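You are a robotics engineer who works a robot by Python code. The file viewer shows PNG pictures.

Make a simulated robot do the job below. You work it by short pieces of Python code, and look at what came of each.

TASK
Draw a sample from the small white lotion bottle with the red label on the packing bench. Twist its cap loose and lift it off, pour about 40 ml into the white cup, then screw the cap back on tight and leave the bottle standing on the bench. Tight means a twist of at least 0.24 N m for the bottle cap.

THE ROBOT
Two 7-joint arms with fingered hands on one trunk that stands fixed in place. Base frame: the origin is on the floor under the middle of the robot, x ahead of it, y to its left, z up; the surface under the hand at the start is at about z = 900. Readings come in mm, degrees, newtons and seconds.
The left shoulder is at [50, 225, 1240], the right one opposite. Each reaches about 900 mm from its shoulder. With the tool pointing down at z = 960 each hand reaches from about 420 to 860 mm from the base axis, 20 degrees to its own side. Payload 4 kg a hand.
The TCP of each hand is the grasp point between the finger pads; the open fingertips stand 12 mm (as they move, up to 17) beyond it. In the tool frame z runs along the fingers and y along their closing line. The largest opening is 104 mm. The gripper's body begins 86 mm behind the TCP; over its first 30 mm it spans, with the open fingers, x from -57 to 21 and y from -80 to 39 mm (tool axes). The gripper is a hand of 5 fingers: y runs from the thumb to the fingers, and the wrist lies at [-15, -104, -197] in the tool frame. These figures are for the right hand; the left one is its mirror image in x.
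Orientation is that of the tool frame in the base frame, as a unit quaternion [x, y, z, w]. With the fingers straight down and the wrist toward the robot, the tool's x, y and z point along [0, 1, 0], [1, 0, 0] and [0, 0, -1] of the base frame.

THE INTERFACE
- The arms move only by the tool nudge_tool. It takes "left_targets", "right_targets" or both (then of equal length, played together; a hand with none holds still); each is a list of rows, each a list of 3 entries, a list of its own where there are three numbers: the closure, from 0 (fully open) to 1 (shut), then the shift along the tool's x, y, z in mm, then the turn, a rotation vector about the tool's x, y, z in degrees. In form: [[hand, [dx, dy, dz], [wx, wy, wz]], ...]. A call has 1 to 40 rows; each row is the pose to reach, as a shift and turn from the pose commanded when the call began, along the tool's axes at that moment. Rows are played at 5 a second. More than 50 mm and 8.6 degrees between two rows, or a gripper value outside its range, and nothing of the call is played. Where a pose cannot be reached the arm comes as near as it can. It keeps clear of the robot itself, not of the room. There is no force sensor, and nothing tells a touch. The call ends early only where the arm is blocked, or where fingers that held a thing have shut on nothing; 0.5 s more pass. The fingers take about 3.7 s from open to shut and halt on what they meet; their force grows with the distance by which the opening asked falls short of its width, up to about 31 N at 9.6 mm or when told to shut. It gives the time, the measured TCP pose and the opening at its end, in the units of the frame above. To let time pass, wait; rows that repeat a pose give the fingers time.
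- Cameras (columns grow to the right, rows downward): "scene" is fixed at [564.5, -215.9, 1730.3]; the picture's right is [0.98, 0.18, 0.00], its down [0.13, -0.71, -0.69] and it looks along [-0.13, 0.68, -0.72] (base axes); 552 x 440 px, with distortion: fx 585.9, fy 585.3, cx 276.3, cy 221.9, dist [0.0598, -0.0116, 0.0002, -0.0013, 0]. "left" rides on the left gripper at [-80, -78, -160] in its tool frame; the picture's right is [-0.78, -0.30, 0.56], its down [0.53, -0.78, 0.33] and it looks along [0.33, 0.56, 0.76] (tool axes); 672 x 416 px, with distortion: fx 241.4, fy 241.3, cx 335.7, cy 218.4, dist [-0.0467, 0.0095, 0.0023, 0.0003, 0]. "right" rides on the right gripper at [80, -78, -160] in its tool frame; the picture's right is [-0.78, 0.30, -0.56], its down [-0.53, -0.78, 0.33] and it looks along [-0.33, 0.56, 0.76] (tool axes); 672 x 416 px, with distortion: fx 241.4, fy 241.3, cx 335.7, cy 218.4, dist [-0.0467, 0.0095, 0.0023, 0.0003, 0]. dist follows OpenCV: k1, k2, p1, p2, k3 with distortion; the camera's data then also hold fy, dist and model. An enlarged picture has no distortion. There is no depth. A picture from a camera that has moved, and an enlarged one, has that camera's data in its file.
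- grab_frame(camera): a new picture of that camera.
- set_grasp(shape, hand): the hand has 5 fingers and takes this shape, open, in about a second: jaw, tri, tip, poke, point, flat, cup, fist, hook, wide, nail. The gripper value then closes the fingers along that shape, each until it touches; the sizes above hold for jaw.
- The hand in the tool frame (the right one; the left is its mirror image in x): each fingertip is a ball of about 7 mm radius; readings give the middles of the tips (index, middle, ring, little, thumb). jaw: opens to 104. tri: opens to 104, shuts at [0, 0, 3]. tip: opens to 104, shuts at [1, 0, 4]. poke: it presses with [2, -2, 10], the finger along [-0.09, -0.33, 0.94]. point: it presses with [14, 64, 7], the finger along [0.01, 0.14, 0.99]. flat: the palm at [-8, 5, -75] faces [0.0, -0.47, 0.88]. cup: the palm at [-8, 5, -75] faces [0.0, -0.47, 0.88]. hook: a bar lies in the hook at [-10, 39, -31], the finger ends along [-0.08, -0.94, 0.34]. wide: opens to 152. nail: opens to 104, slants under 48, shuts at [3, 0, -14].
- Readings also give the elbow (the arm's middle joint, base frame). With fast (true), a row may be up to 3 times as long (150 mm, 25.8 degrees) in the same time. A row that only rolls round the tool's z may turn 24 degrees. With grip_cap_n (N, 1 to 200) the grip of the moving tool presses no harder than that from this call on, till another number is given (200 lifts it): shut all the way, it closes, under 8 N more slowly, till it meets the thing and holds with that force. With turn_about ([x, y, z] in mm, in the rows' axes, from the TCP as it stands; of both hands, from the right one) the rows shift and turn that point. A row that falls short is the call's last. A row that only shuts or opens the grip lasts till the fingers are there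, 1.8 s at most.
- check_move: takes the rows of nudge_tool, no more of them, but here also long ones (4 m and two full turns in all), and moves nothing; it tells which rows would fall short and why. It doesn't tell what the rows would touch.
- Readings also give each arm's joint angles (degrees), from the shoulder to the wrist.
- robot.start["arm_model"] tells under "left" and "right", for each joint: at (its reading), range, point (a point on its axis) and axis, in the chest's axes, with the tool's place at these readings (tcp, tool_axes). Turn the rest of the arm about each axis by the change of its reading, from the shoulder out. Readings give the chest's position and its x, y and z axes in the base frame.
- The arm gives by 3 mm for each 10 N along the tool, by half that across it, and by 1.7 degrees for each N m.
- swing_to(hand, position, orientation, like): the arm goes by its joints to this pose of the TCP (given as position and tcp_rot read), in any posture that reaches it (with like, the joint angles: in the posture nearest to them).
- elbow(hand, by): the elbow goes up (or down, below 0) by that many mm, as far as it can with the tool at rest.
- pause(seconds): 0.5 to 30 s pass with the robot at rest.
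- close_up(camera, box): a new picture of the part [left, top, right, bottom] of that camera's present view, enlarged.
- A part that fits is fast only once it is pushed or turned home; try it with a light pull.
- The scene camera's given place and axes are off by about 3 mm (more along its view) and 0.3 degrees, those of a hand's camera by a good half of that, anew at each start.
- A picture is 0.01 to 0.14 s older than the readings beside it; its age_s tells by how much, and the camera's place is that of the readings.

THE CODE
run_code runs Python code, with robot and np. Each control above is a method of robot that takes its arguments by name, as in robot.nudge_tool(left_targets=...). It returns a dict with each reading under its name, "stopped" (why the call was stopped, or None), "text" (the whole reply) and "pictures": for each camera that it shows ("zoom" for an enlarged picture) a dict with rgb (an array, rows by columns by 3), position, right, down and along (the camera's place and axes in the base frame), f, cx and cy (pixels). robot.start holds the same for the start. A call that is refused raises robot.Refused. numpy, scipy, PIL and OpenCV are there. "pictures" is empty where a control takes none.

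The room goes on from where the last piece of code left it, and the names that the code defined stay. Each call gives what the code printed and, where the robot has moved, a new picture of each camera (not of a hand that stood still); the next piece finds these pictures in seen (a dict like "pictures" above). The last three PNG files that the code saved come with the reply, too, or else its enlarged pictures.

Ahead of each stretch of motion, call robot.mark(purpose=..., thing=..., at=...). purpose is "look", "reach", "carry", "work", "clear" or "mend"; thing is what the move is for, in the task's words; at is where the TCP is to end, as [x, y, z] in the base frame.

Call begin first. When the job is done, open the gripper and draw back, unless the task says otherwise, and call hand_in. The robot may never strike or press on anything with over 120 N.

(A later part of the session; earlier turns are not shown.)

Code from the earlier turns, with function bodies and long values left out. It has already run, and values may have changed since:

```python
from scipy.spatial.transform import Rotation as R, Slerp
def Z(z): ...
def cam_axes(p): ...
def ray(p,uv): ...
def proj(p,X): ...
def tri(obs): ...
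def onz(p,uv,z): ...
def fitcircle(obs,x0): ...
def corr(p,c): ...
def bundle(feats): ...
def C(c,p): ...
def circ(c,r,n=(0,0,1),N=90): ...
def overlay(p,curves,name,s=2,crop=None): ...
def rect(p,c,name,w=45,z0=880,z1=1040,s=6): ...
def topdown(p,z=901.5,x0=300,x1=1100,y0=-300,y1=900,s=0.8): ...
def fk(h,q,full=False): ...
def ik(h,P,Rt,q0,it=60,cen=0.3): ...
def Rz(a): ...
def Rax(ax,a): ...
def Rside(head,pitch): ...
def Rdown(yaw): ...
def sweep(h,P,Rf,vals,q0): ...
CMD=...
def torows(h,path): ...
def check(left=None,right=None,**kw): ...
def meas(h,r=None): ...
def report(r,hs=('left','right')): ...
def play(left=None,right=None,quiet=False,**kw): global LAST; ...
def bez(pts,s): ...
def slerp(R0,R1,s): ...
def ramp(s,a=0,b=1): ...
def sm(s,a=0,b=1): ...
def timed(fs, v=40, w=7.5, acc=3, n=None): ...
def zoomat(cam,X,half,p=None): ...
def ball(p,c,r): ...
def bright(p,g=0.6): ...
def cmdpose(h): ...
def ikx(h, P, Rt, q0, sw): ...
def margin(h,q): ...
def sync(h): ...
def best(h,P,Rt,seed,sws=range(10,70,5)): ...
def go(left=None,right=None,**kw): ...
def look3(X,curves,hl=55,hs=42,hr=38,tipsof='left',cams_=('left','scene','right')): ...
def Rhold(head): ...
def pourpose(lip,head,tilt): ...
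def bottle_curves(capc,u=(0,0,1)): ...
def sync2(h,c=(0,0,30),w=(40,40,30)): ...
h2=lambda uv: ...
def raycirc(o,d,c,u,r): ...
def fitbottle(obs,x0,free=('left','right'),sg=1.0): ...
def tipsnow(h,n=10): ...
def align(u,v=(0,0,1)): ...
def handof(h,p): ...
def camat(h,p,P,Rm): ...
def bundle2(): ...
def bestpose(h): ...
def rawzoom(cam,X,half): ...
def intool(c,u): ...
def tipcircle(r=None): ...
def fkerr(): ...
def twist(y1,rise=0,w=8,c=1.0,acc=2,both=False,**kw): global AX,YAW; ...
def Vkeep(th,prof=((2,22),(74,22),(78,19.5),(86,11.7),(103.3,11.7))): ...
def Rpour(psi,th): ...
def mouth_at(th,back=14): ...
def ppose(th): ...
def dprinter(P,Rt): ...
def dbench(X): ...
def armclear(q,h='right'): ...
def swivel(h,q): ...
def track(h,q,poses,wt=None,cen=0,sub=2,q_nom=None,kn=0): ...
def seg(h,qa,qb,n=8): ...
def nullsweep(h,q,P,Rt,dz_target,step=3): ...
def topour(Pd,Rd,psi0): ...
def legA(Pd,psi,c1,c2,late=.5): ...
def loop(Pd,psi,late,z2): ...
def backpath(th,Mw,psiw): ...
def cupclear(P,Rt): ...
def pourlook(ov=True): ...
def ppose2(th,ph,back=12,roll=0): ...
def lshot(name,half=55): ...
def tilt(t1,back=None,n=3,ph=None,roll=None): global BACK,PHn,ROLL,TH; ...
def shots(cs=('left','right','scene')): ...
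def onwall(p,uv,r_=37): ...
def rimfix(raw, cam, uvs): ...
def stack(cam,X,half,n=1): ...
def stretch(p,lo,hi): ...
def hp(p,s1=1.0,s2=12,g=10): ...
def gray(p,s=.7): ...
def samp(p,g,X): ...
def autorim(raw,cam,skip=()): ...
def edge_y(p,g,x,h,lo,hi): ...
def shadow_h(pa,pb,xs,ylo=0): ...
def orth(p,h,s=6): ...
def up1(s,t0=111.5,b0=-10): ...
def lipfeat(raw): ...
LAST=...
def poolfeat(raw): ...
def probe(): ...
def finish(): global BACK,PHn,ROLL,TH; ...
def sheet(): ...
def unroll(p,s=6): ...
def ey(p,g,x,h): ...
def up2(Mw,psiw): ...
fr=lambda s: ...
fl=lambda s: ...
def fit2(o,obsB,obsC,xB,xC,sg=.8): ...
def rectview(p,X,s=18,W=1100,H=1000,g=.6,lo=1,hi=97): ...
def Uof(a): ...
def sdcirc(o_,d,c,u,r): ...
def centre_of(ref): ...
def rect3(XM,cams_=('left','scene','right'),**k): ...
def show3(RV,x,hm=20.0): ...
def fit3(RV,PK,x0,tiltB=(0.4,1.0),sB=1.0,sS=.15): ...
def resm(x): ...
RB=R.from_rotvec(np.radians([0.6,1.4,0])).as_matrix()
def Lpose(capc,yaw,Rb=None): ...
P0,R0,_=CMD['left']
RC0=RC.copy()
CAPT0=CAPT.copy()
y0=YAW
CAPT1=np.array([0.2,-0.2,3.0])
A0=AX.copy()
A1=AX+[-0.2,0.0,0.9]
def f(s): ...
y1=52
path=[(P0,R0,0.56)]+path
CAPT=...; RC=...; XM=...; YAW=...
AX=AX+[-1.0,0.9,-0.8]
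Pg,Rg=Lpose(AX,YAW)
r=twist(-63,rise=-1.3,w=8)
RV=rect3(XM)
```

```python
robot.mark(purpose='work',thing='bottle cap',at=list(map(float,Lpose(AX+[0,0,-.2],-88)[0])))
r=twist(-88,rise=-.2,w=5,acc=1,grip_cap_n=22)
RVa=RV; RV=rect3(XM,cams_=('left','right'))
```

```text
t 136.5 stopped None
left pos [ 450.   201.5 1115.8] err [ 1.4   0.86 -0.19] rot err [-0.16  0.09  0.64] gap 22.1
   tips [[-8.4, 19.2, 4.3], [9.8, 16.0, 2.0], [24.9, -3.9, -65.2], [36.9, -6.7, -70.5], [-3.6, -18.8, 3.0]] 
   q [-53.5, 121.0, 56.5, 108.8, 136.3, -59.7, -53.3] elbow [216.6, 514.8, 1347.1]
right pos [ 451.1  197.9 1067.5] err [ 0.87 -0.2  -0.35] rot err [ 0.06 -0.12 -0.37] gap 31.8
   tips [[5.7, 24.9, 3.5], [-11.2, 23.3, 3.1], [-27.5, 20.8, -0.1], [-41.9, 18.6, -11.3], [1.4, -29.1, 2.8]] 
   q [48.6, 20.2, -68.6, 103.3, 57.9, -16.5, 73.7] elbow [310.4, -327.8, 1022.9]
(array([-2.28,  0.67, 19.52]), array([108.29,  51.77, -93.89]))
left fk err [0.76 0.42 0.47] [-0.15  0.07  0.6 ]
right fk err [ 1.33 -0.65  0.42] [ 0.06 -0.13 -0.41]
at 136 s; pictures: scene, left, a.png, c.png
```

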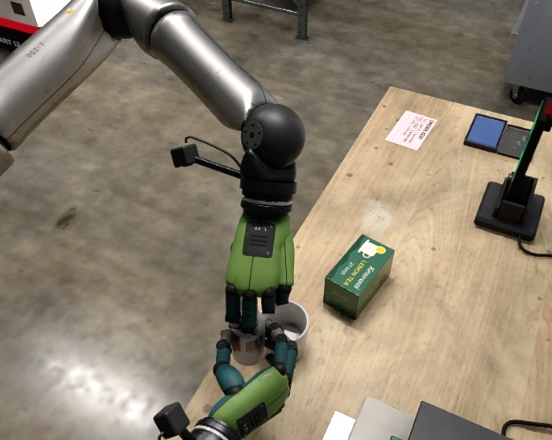

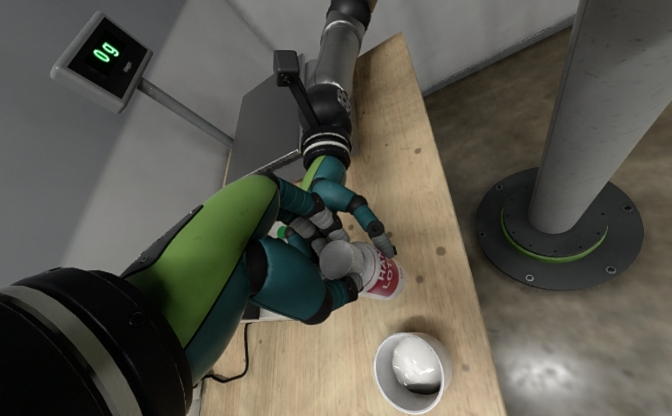

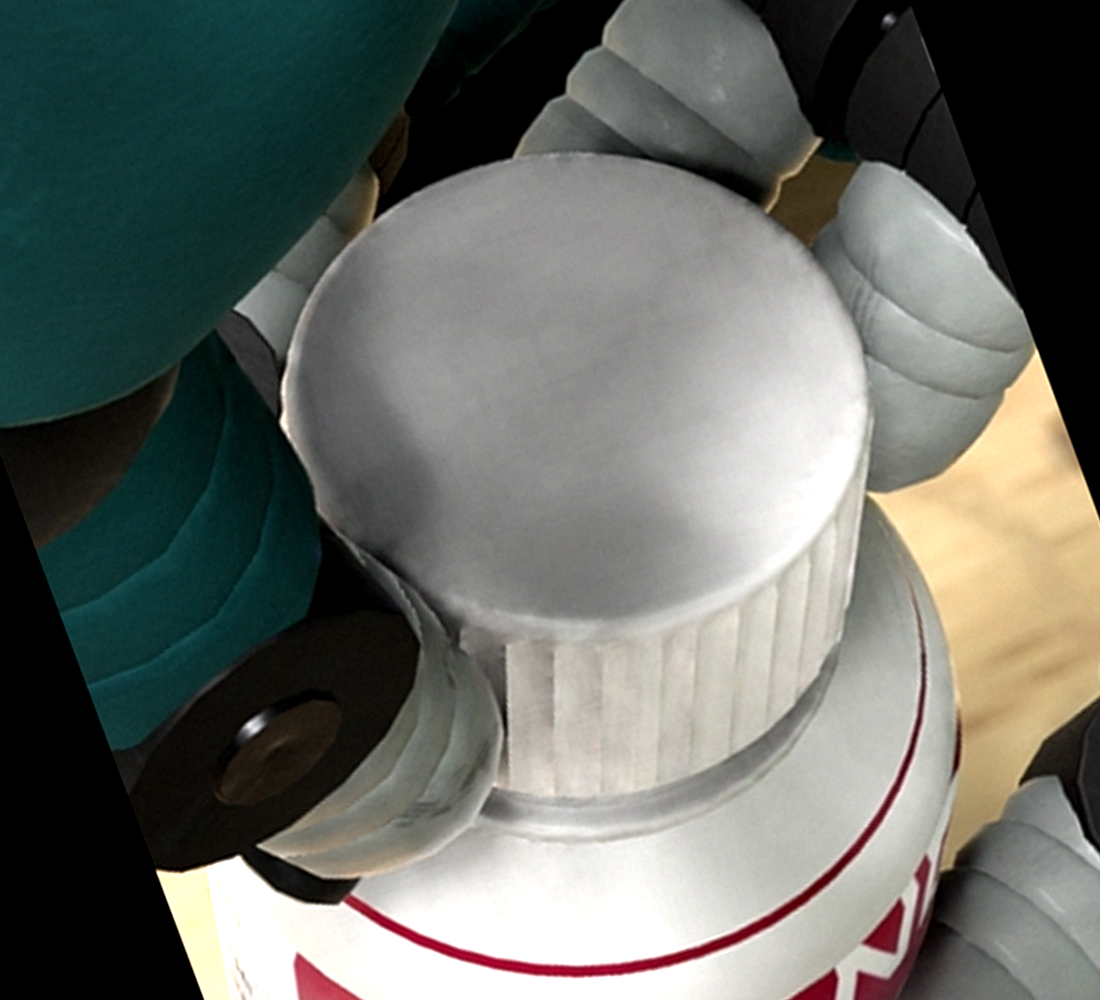

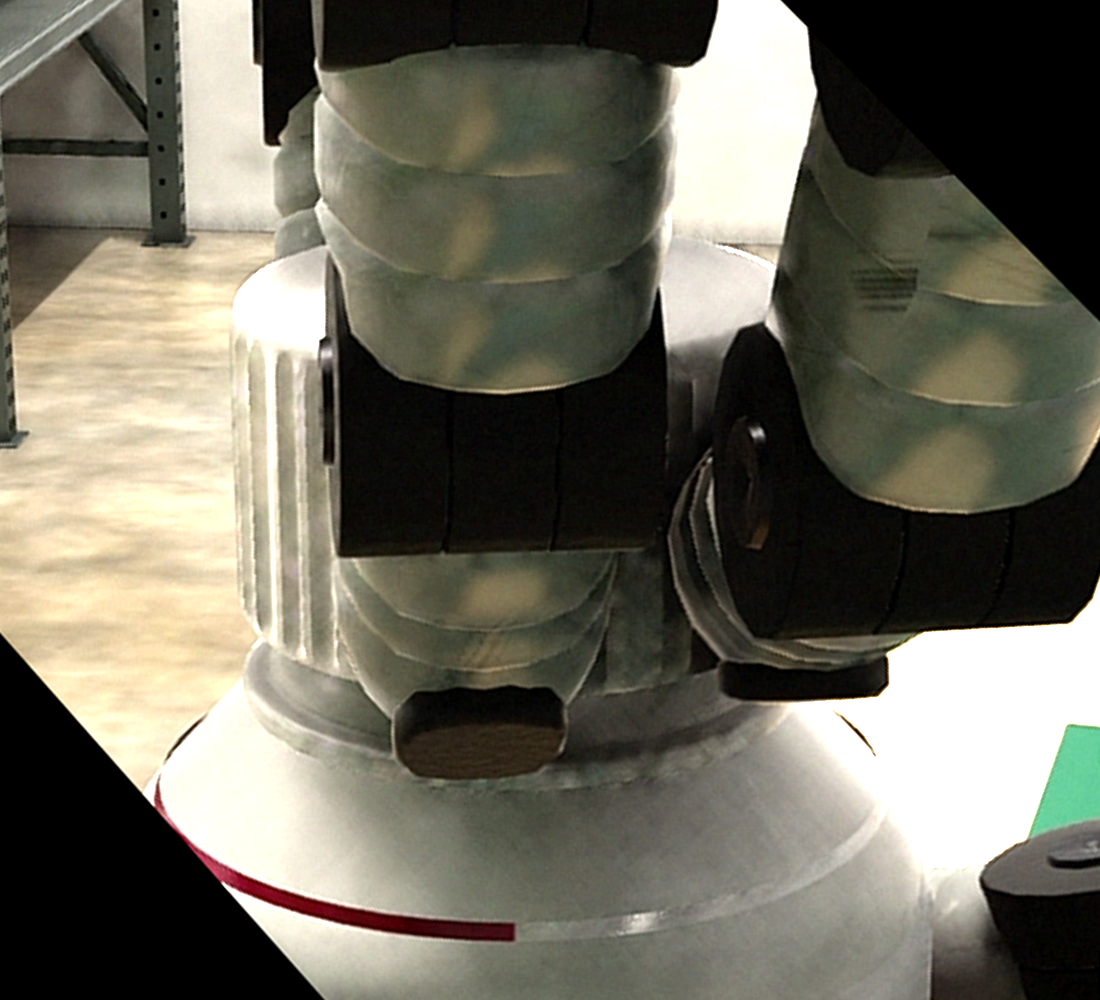

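```python
robot.mark(purpose='work',thing='bottle cap',at=list(map(float,Lpose(AX+[0,0,-.2],-106)[0])))
r=twist(-106,rise=-.2,w=4.5,acc=1,grip_cap_n=25)
RVb=RV; RV=rect3(XM,cams_=('left','right'))
```

```text
t 137.8 stopped None
left pos [ 449.4  200.  1115.4] err [ 0.86 -0.71 -0.39] rot err [-0.3  -0.17  0.94] gap 21.3
   tips [[-9.6, 18.0, 3.9], [9.4, 16.3, 2.7], [24.9, -3.9, -65.2], [36.9, -6.7, -70.5], [-3.6, -18.8, 3.0]] 
   q [-56.2, 125.8, 57.1, 102.5, 143.9, -68.8, -72.8] elbow [236.3, 496.4, 1353.3]
right pos [ 452.2  198.7 1067.4] err [ 1.97  0.6  -0.45] rot err [-0.01 -0.17 -0.84] gap 31.5
   tips [[5.3, 24.5, 4.3], [-10.6, 21.7, 2.4], [-27.5, 20.8, -0.1], [-41.9, 18.6, -11.3], [2.9, -29.9, 4.3]] 
   q [48.0, 20.0, -68.0, 103.4, 56.8, -17.0, 74.1] elbow [303.6, -326.3, 1021.7]
(array([-1.6 ,  0.42, 19.32]), array([114.47,  55.3 , -95.95]))
left fk err [ 1.01 -0.48 -0.43] [-0.43 -0.13  0.85]
right fk err [ 2.01 -0.66 -0.15] [-0.03 -0.26 -0.78]
at 138 s; pictures: scene, left, a.png, c.png
```

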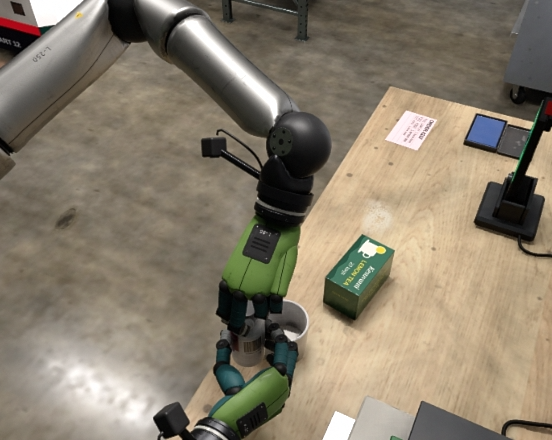

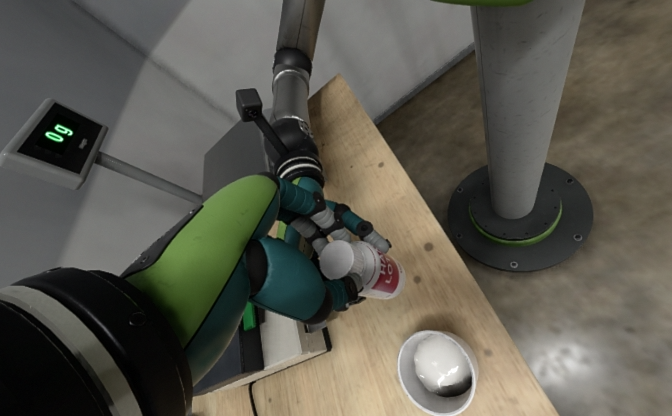

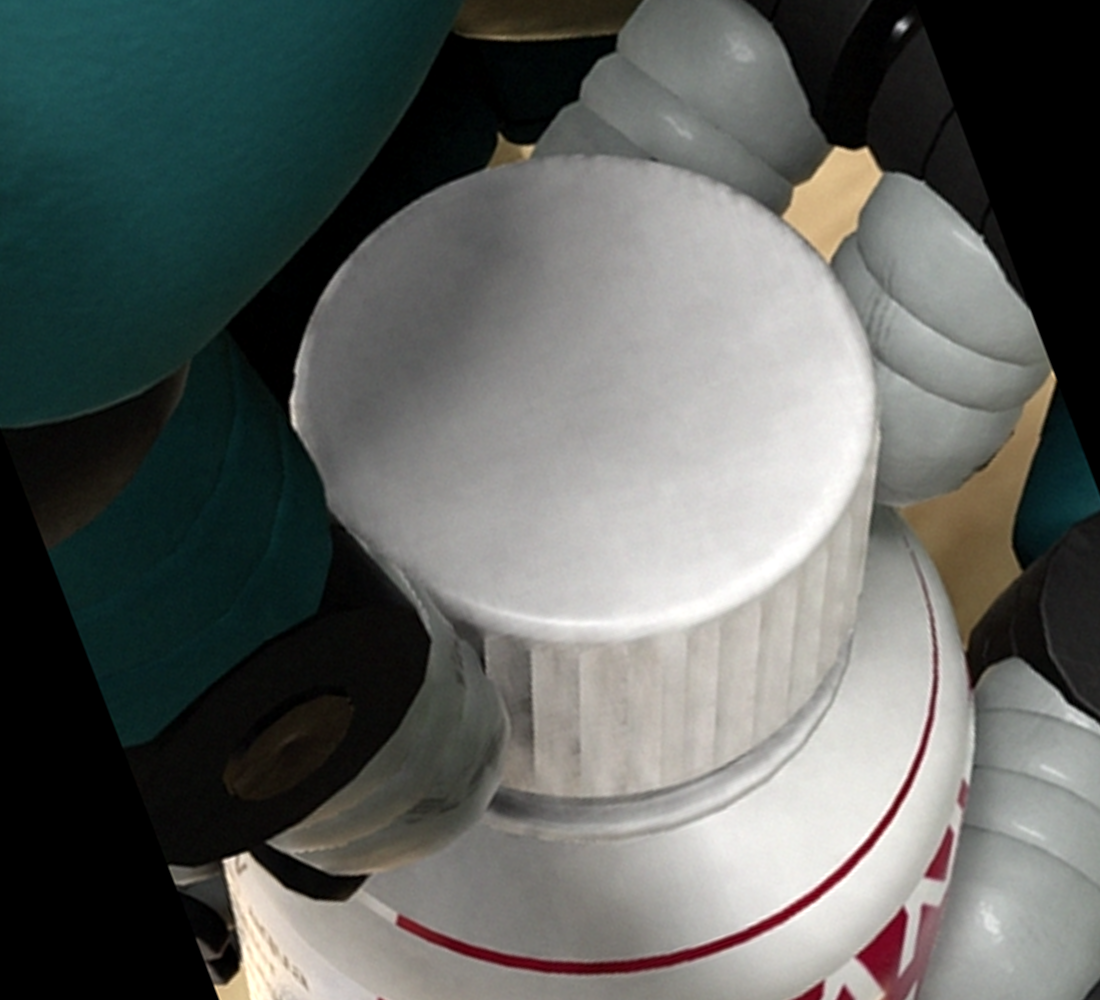

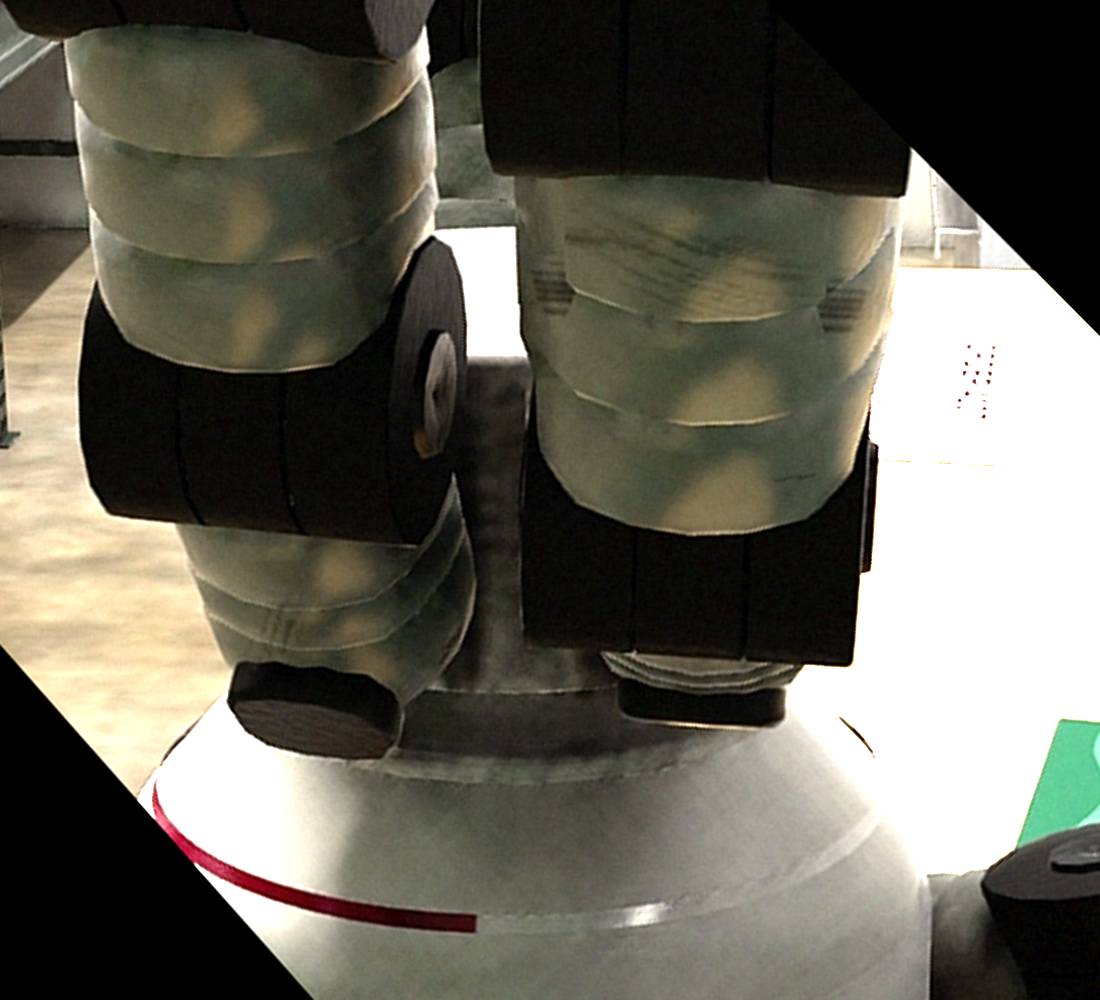

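```python
PR,RR_,_=CMD['right']; qR=LAST['right_joint angles']; qL=LAST['left_joint angles']
zr=RR_[:,2]; hd=zr*[1,1,0]/np.linalg.norm(zr[:2]); print(hd, 'wrist',PR+RR_@[-15,-104,-197])
for back,up,dx,dyaw in ((90,0,0,0),(100,25,0,0),(110,40,20,0),(110,40,20,-10),(130,60,30,-10)):
    fr=lambda s:(bez([PR,PR-hd*70,PR-hd*back+[dx,0,up]],s),R.from_rotvec([0,0,np.radians(dyaw)*sm(s,.4,1)]).as_matrix()@RR_,.3)
    pr_,=timed([fr],v=25,acc=2); qs_=track('right',qR,pr_)
    print(back,up,dx,dyaw,len(pr_),qs_[-1].round(),[armclear(q)[0].min() for q in qs_],armclear(qs_[-1])[1],check(right=pr_)['text'][:60])
A0=AX.copy()
for tx,ty,yw in ((720.5,337,-5),(700,330,-5),(700,330,-20),(690,325,-20),(690,325,-35),(680,320,-30),(680,320,-45)):
    T=np.array([tx,ty,998.5])
    fl=lambda s:(*Lpose(bez([A0,A0+[60,35,5],T+[-40,-20,115],T+[0,0,70],T],s),-98+(yw+98)*sm(s,0,.7),np.eye(3)),1.0)
    pl_,=timed([fl],v=30,w=7,acc=3); qs_=track('left',qL,pl_)
    print(tx,ty,yw,len(pl_),qs_[-1].round(),min(margin('left',q) for q in qs_).round(1),check(left=pl_)['text'][:130].replace('\n',' '))
```

```text
[-0.35  0.94 -0.  ] wrist [ 424.11  -23.37 1078.79]
Traceback (most recent call last):
  File "code103", line 6, in <module>
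    print(back,up,dx,dyaw,len(pr_),qs_[-1].round(),[armclear(q)[0].min() for q in qs_],armclear(qs_[-1])[1],check(right=pr_)['text'][:60])
                                                    ~~~~~~~~^^^
  File "code43", line 14, in armclear
    return dbench(pts[3]+(pts[5]-pts[3])*s).round(),pts[3].round()
           ~~~~~~^^^^^^^^^^^^^^^^^^^^^^^^^^
  File "code43", line 11, in dbench
    X=np.atleast_2d(X); dh=(np.polyval(k,X[:,1])-X[:,0])/np.hypot(1,k[0]); return np.hypot(np.maximum(dh,0),np.maximum(X[:,2]-900,0))
                            ~~~~~~~~~~^^^^^^^^^^
TypeError: iteration over a 0-d array
at 138 s; pictures: none, as the robot has not moved
```

```python
def dbench(X):
    X=np.atleast_2d(X); dh=(311.7+0.28*X[:,1]-X[:,0])/np.hypot(1,.28); return np.hypot(np.maximum(dh,0),np.maximum(X[:,2]-900,0))
for back,up,dx,dyaw in ((90,0,0,0),(100,25,0,0),(110,40,20,0),(110,40,20,-10),(130,60,30,-10),(110,40,-10,0)):
    fr=lambda s:(bez([PR,PR-hd*70,PR-hd*back+[dx,0,up]],s),R.from_rotvec([0,0,np.radians(dyaw)*sm(s,.4,1)]).as_matrix()@RR_,.3)
    pr_,=timed([fr],v=25,acc=2); qs_=track('right',qR,pr_)
    print(back,up,dx,dyaw,len(pr_),qs_[-1].round(),[int(armclear(q)[0].min()) for q in qs_],armclear(qs_[-1])[1],fk('right',qs_[-1],True)[2][5].round(),check(right=pr_)['text'][:22])
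A0=AX.copy()
for tx,ty,yw in ((720.5,337,-5),(700,330,-5),(700,330,-20),(690,325,-20),(690,325,-35),(680,320,-30),(680,320,-45)):
    T=np.array([tx,ty,998.5])
    fl=lambda s:(*Lpose(bez([A0,A0+[60,35,5],T+[-40,-20,115],T+[0,0,70],T],s),-103+(yw+103)*sm(s,0,.7),np.eye(3)),1.0)
    pl_,=timed([fl],v=30,w=7,acc=3); qs_=track('left',qL,pl_)
    print(tx,ty,yw,len(pl_),qs_[-1].round(),min(margin('left',q) for q in qs_).round(1),check(left=pl_)['text'][:130].replace('\n',' '))
```

```text
90 0 0 0 6 [  80.   34. -105.  104.   76.   13.   79.] [132, 146, 175, 179, 179, 179] [ 347. -402. 1184.] [ 455. -108. 1079.] every row is in reach

100 25 0 0 7 [  87.   35. -109.  105.   79.   15.   81.] [132, 145, 170, 186, 193, 200, 204] [ 348. -408. 1216.] [ 459. -117. 1104.] every row is in reach

110 40 20 0 8 [  92.   34. -113.  102.   70.   17.   94.] [132, 145, 173, 188, 196, 207, 215, 219] [ 351. -404. 1242.] [ 482. -127. 1119.] every row is in reach

110 40 20 -10 8 [ 49.  33. -60. 109.  59. -19.  79.] [132, 145, 173, 188, 168, 146, 144, 149] [ 286. -401. 1049.] [ 444. -119. 1119.] every row is in reach

130 60 30 -10 9 [ 57.  37. -66. 108.  67. -15.  78.] [133, 147, 177, 192, 202, 180, 174, 181, 188] [ 298. -421. 1088.] [ 461. -138. 1139.] every row is in reach

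110 40 -10 0 7 [  86.   37. -106.  108.   76.   11.   83.] [133, 147, 175, 192, 203, 213, 219] [ 339. -422. 1214.] [ 452. -127. 1119.] every row is in reach

720.5 337 -5 21 [-65. 147.  28.  68. 123. -23.  15.] 0.0 every row is in reach left fingertips at the last pose, as now bent (base frame): [[738.0, 326.0, 997.0], [737.0, 345.0, 998.0], [
700 330 -5 21 [-61. 147.  24.  75. 119. -20.  21.] 0.0 every row is in reach left fingertips at the last pose, as now bent (base frame): [[717.0, 320.0, 997.0], [717.0, 338.0, 998.0], [
700 330 -20 19 [-66. 141.  36.  70. 131. -27. -12.] 0.0 every row is in reach left fingertips at the last pose, as now bent (base frame): [[714.0, 315.0, 997.0], [718.0, 333.0, 998.0], [
690 325 -20 19 [-65. 140.  35.  74. 129. -25.  -9.] 1.5 every row is in reach left fingertips at the last pose, as now bent (base frame): [[704.0, 310.0, 997.0], [708.0, 328.0, 998.0], [
690 325 -35 17 [-66. 139.  40.  67. 147. -33. -40.] 0.0 every row is in reach left fingertips at the last pose, as now bent (base frame): [[699.0, 307.0, 997.0], [708.0, 323.0, 998.0], [
680 320 -30 17 [-66. 137.  40.  73. 135. -30. -26.] 0.0 every row is in reach left fingertips at the last pose, as now bent (base frame): [[691.0, 303.0, 997.0], [698.0, 320.0, 998.0], [
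680 320 -45 16 [-66. 140.  39.  65. 156. -39. -56.] 0.0 every row is in reach left fingertips at the last pose, as now bent (base frame): [[686.0, 301.0, 997.0], [697.0, 315.0, 998.0], [
at 138 s; pictures: scene
```

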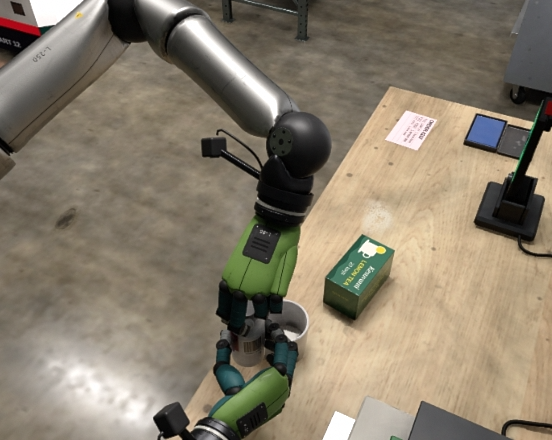

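```python
robot.mark(purpose='work',thing='bottle cap',at=list(map(float,Lpose(AX,-93)[0])))
r=twist(-93,rise=0.3,w=7,acc=1,grip_cap_n=18)
RV=rect3(XM,cams_=('left','right'))
```

```text
t 138.8 stopped None
left pos [ 448.9  200.  1116.2] err [ 0.32 -0.66  0.11] rot err [-0.44  0.08  0.37] gap 22.0
   tips [[-9.6, 18.0, 3.9], [9.3, 18.4, 4.4], [24.9, -3.9, -65.2], [36.9, -6.7, -70.5], [0.2, -19.1, 2.1]] 
   q [-52.3, 122.9, 54.0, 107.0, 140.6, -61.3, -60.7] elbow [219.5, 510.1, 1353.7]
right pos [ 452.8  198.5 1066.9] err [ 2.57  0.4  -0.95] rot err [-0.13  0.01 -0.46] gap 31.2
   tips [[4.8, 24.9, 3.0], [-11.2, 22.8, 3.0], [-28.4, 21.5, 0.8], [-41.9, 18.6, -11.3], [2.2, -30.0, 3.5]] 
   q [48.7, 20.1, -68.7, 103.2, 58.0, -16.6, 73.8] elbow [308.4, -328.9, 1019.6]
(array([ 0.22,  0.75, 19.85]), array([119.65,  62.78, -90.06]))
left fk err [0.37 0.09 0.54] [-0.45 -0.02  0.39]
right fk err [1.13 0.14 0.03] [-0.04  0.06 -0.34]
at 139 s; pictures: scene, left, a.png, c.png
```

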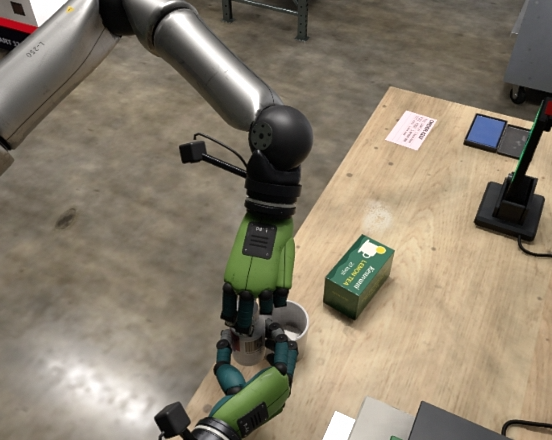

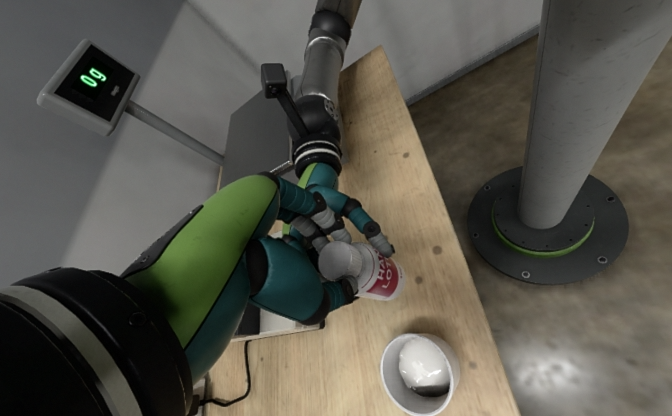

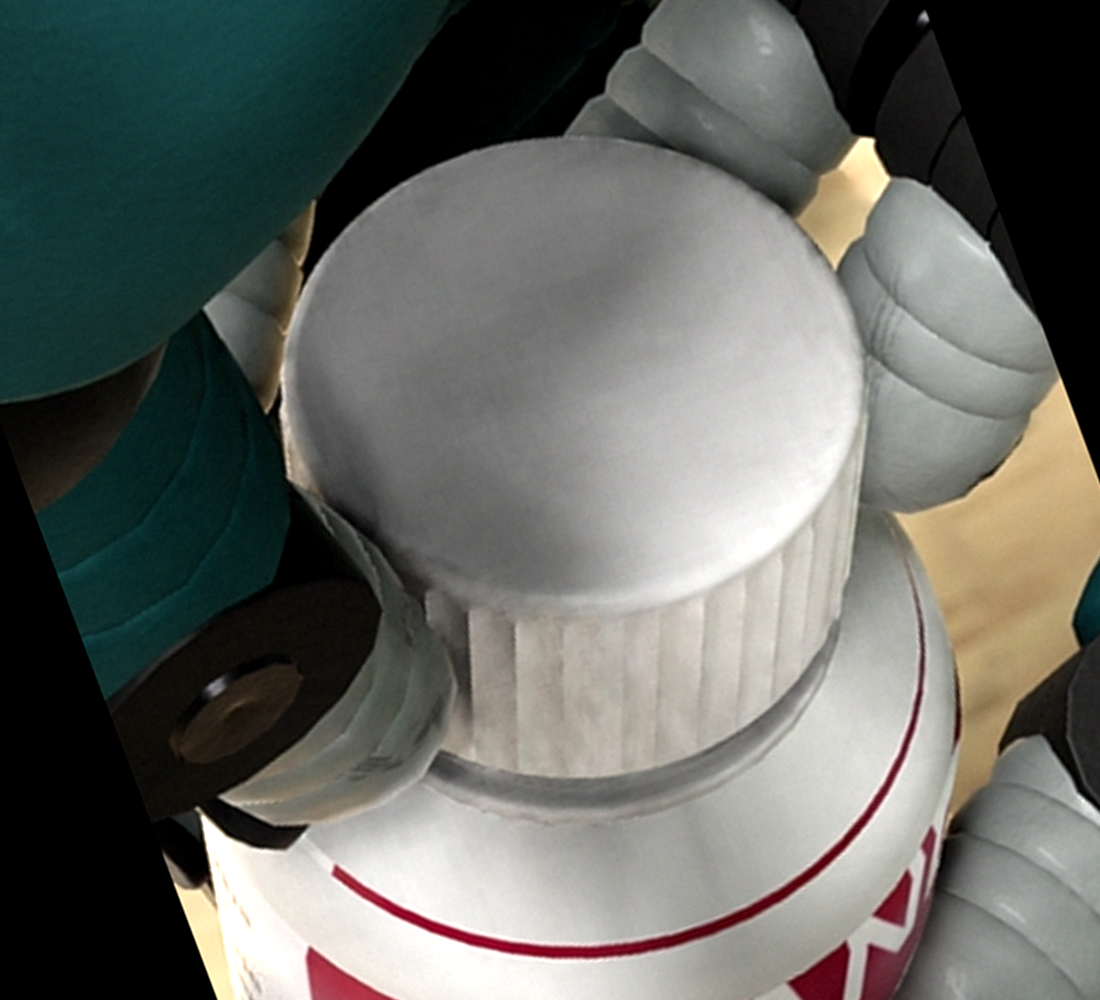

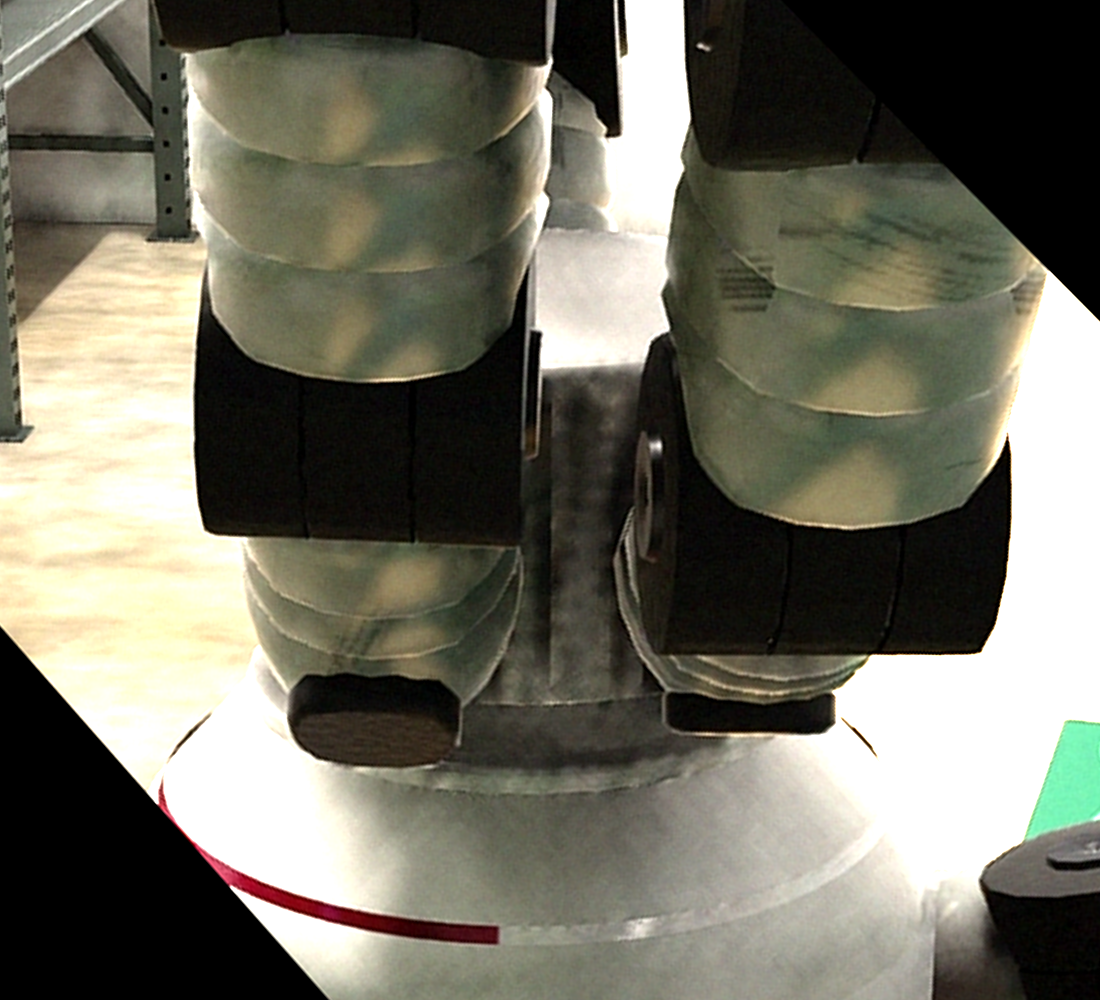

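```python
fr=lambda s:(bez([PR,PR-hd*70,PR-hd*105+[10,0,25]],s),R.from_rotvec([0,0,np.radians(-9)*sm(s,.1,1)]).as_matrix()@RR_,.28-.28*sm(s,0,1))
pr_,=timed([fr],v=20,acc=2); qs_=track('right',LAST['right_joint angles'],pr_)
print([int(armclear(q)[0].min()) for q in qs_],[int(armclear(q)[1][2]) for q in qs_],qs_[-1].round())
pr_=[(PR,RR_,.28)]+pr_
robot.mark(purpose='clear',thing='lotion bottle',at=list(map(float,pr_[-1][0])))
r=go(right=pr_,left=[tuple(CMD['left'])]*len(pr_),grip_cap_n=14)
print(tipcircle()); fkerr()
o=look3(AX-[0,0,45],bottle_curves(AX),hl=70,hs=60,hr=80)
```

```text
[131, 142, 150, 146, 138, 133, 137, 141] [1031, 1042, 1050, 1046, 1038, 1033, 1037, 1041] [ 47.  33. -61. 110.  58. -18.  78.]
t 142.0 stopped None
left pos [ 448.9  200.4 1116.2] err [ 0.32 -0.26  0.11] rot err [-0.45  0.09 -0.2 ] gap 22.5
   tips [[-9.6, 18.0, 3.9], [7.2, 16.8, 3.2], [24.9, -3.9, -65.2], [36.9, -6.7, -70.5], [-0.9, -19.4, 3.1]] 
   q [-52.5, 123.0, 54.1, 106.8, 140.8, -61.7, -61.3] elbow [214.5, 506.8, 1353.5]
right pos [ 497.9  100.3 1094.2] err [1.01 0.59 1.35] rot err [-0.16 -0.1   0.4 ] gap 103.8
   tips [[6.4, 57.7, 2.4], [-10.8, 59.2, 4.8], [-28.0, 58.9, -0.2], [-43.0, 56.7, -18.8], [0.7, -59.3, 1.6]] 
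   q [48.7, 33.3, -62.6, 109.6, 59.5, -16.9, 77.4] elbow [282.2, -400.8, 1045.4]
(array([-2.45, -0.05, 19.41]), array([111.62,  60.21, -85.43]))
left fk err [0.   0.4  0.06] [-0.42  0.08 -0.2 ]
right fk err [ 0.99 -0.6   1.57] [-0.15 -0.2   0.34]
at 142 s; pictures: scene, right, a.png, b.png, c.png
```

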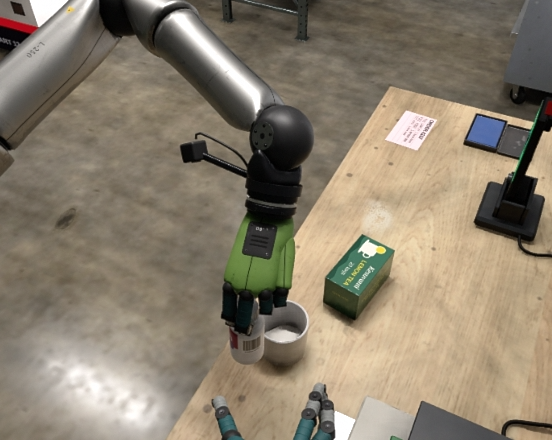

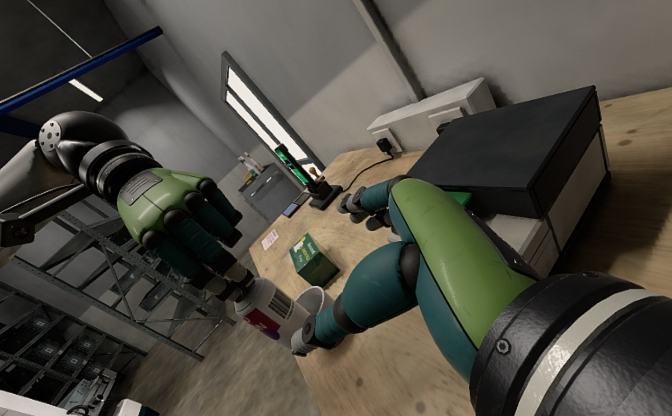

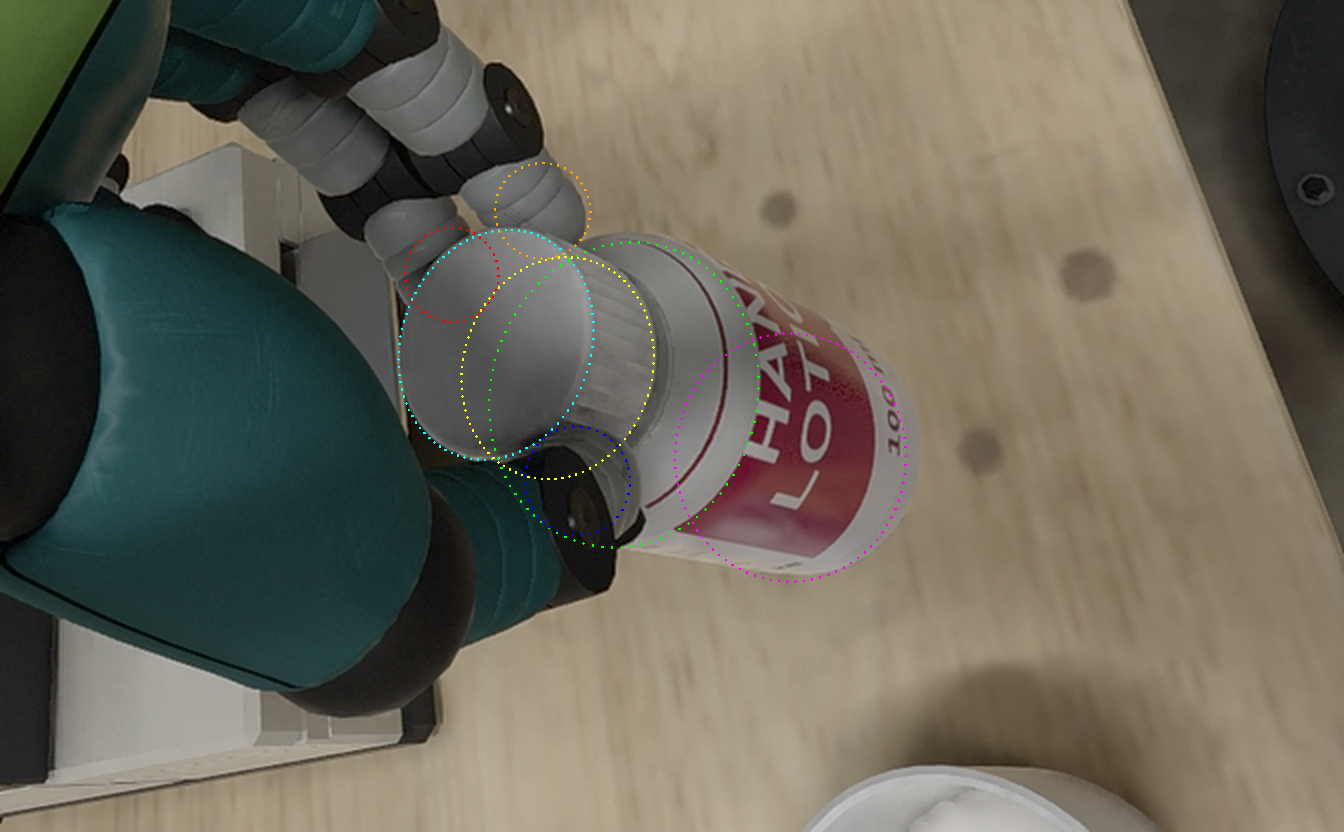

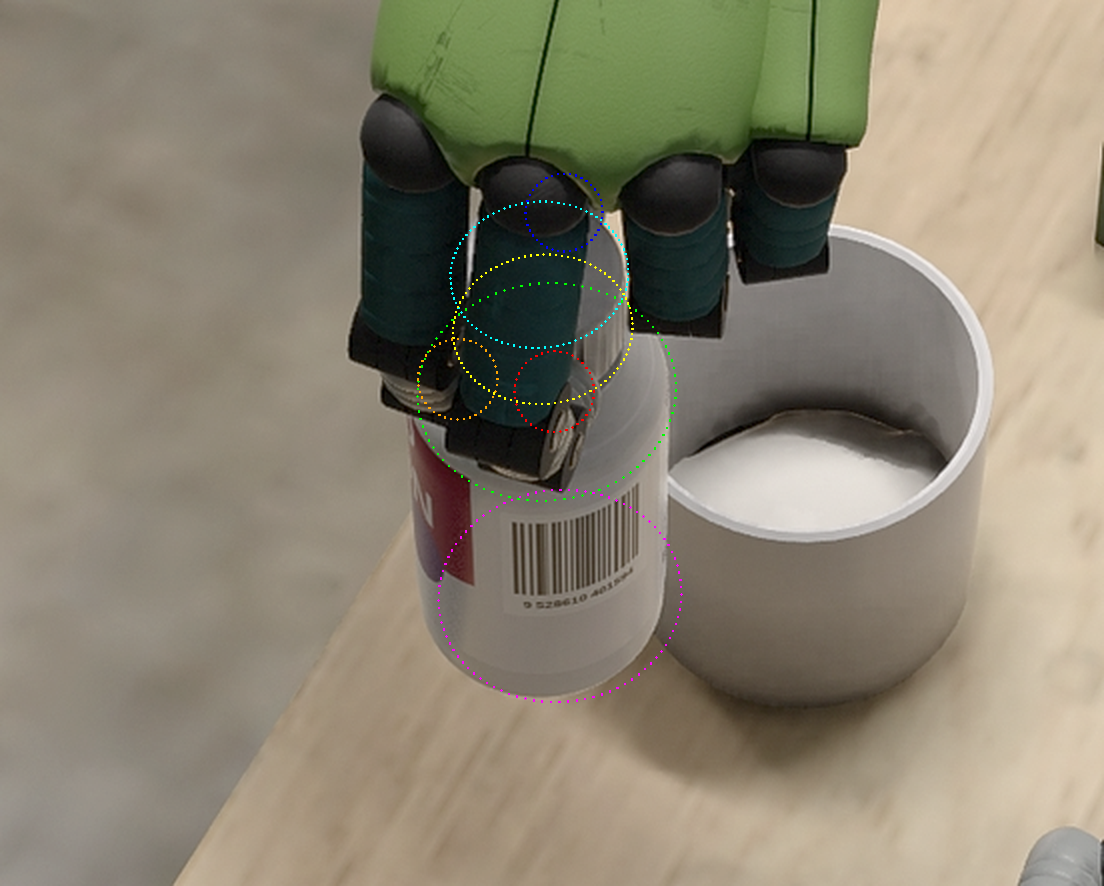

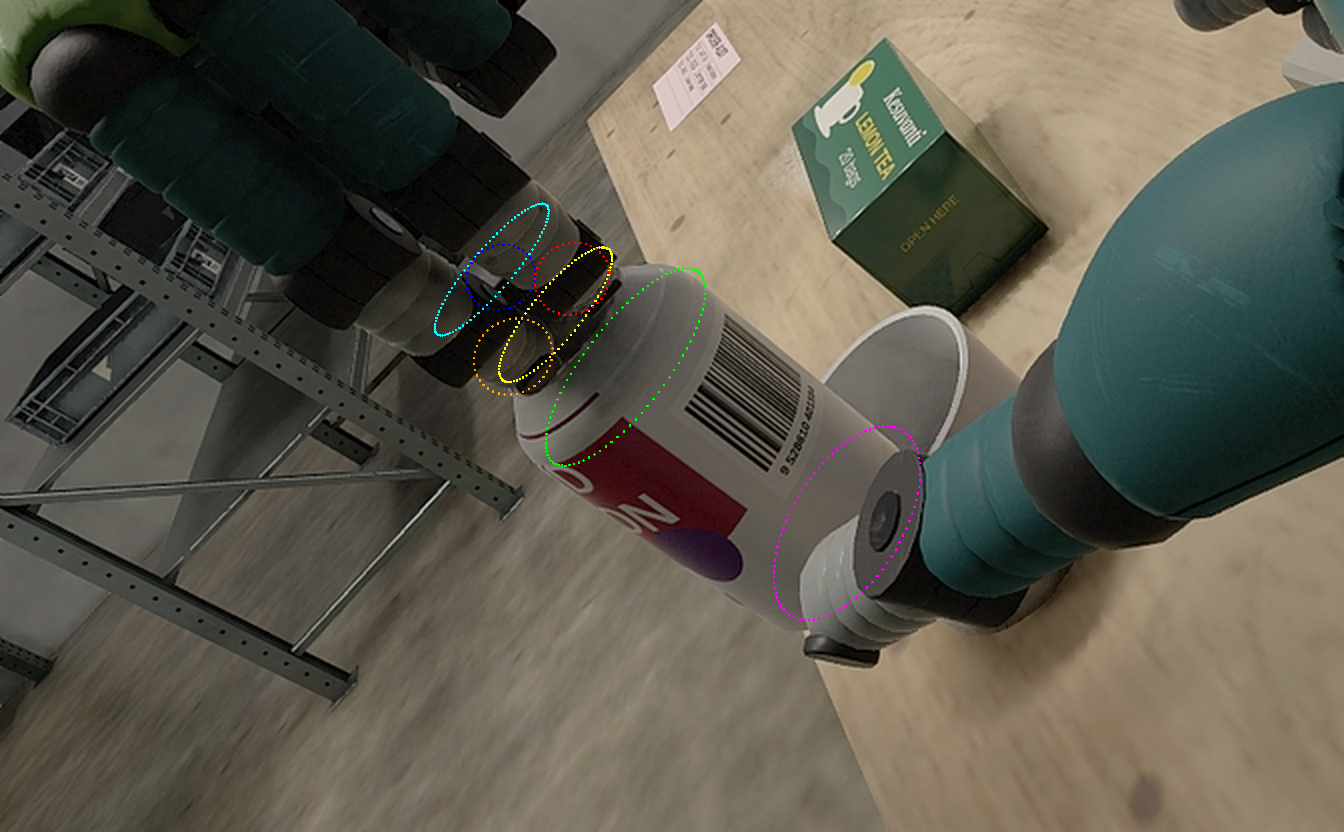

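```python
A0=AX.copy(); T=np.array([695,328,998.4+1.5]); yw=-12; y0=YAW
fl=lambda s:(*Lpose(bez([A0,A0+[70,45,0],T+[-40,-20,110],T+[0,0,65],T],s),y0+(yw-y0)*sm(s,0,.75),slerp(RB,np.eye(3),sm(s,0,.5))),1.0)
pl_,=timed([fl],v=26,w=7,acc=4)
# a softer landing
last=pl_[-1]; prev=pl_[-2]; pl_=pl_[:-1]+[((prev[0]+2*last[0])/3,last[1],1.0),last]
qs_=track('left',LAST['left_joint angles'],pl_); print(len(pl_),qs_[-1].round(),[int(margin('left',q)) for q in qs_]); print(np.array([p_[0] for p_ in pl_]).round())
robot.mark(purpose='carry',thing='lotion bottle',at=list(map(float,pl_[-1][0])))
r=go(left=pl_)
if r is not None:
    AX=T.copy(); YAW=yw; RB=np.eye(3); print(tipcircle()); fkerr()
    o=look3(AX-[0,0,55],bottle_curves(AX)+[circ([T[0],T[1],900.2],21)],hl=70,hs=50,hr=45,tipsof=None)
```

```text
21 [-61. 145.  27.  75. 126. -21.   5.] [13, 12, 12, 12, 12, 12, 13, 13, 14, 15, 16, 13, 10, 7, 3, 2, 2, 2, 2, 2, 2]
[[ 453.  203. 1116.]
 [ 461.  209. 1116.]
 [ 474.  216. 1116.]
 [ 492.  226. 1115.]
 [ 513.  238. 1114.]
 [ 532.  247. 1113.]
 [ 548.  256. 1111.]
 [ 564.  264. 1109.]
 [ 579.  271. 1107.]
 [ 593.  278. 1104.]
 [ 607.  285. 1100.]
 [ 621.  292. 1096.]
 [ 635.  299. 1090.]
 [ 651.  306. 1082.]
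 [ 669.  315. 1069.]
 [ 684.  322. 1050.]
 [ 691.  326. 1032.]
 [ 694.  327. 1018.]
 [ 695.  328. 1008.]
 [ 695.  328. 1005.]
 [ 695.  328. 1003.]]
t 146.4 stopped None
left pos [ 695.8  329.1 1002.6] err [ 0.65  1.34 -0.3 ] rot err [0.12 0.39 0.07] gap 21.9
   tips [[-9.6, 18.0, 3.9], [7.2, 16.8, 3.2], [24.9, -3.9, -65.2], [36.9, -6.7, -70.5], [0.3, -19.8, 2.4]] 
   q [-62.9, 143.2, 30.7, 74.0, 122.4, -23.4, 7.0] elbow [314.5, 427.7, 1354.6]
(array([-2.47, -0.33, 19.67]), array([111.27,  60.56, -81.91]))
left fk err [ 0.95  1.05 -0.68] [ 0.06  0.37 -0.06]
right fk err [0.77 0.18 0.73] [-0.14 -0.02  0.41]
at 146 s; pictures: scene, left, a.png, b.png, c.png
```

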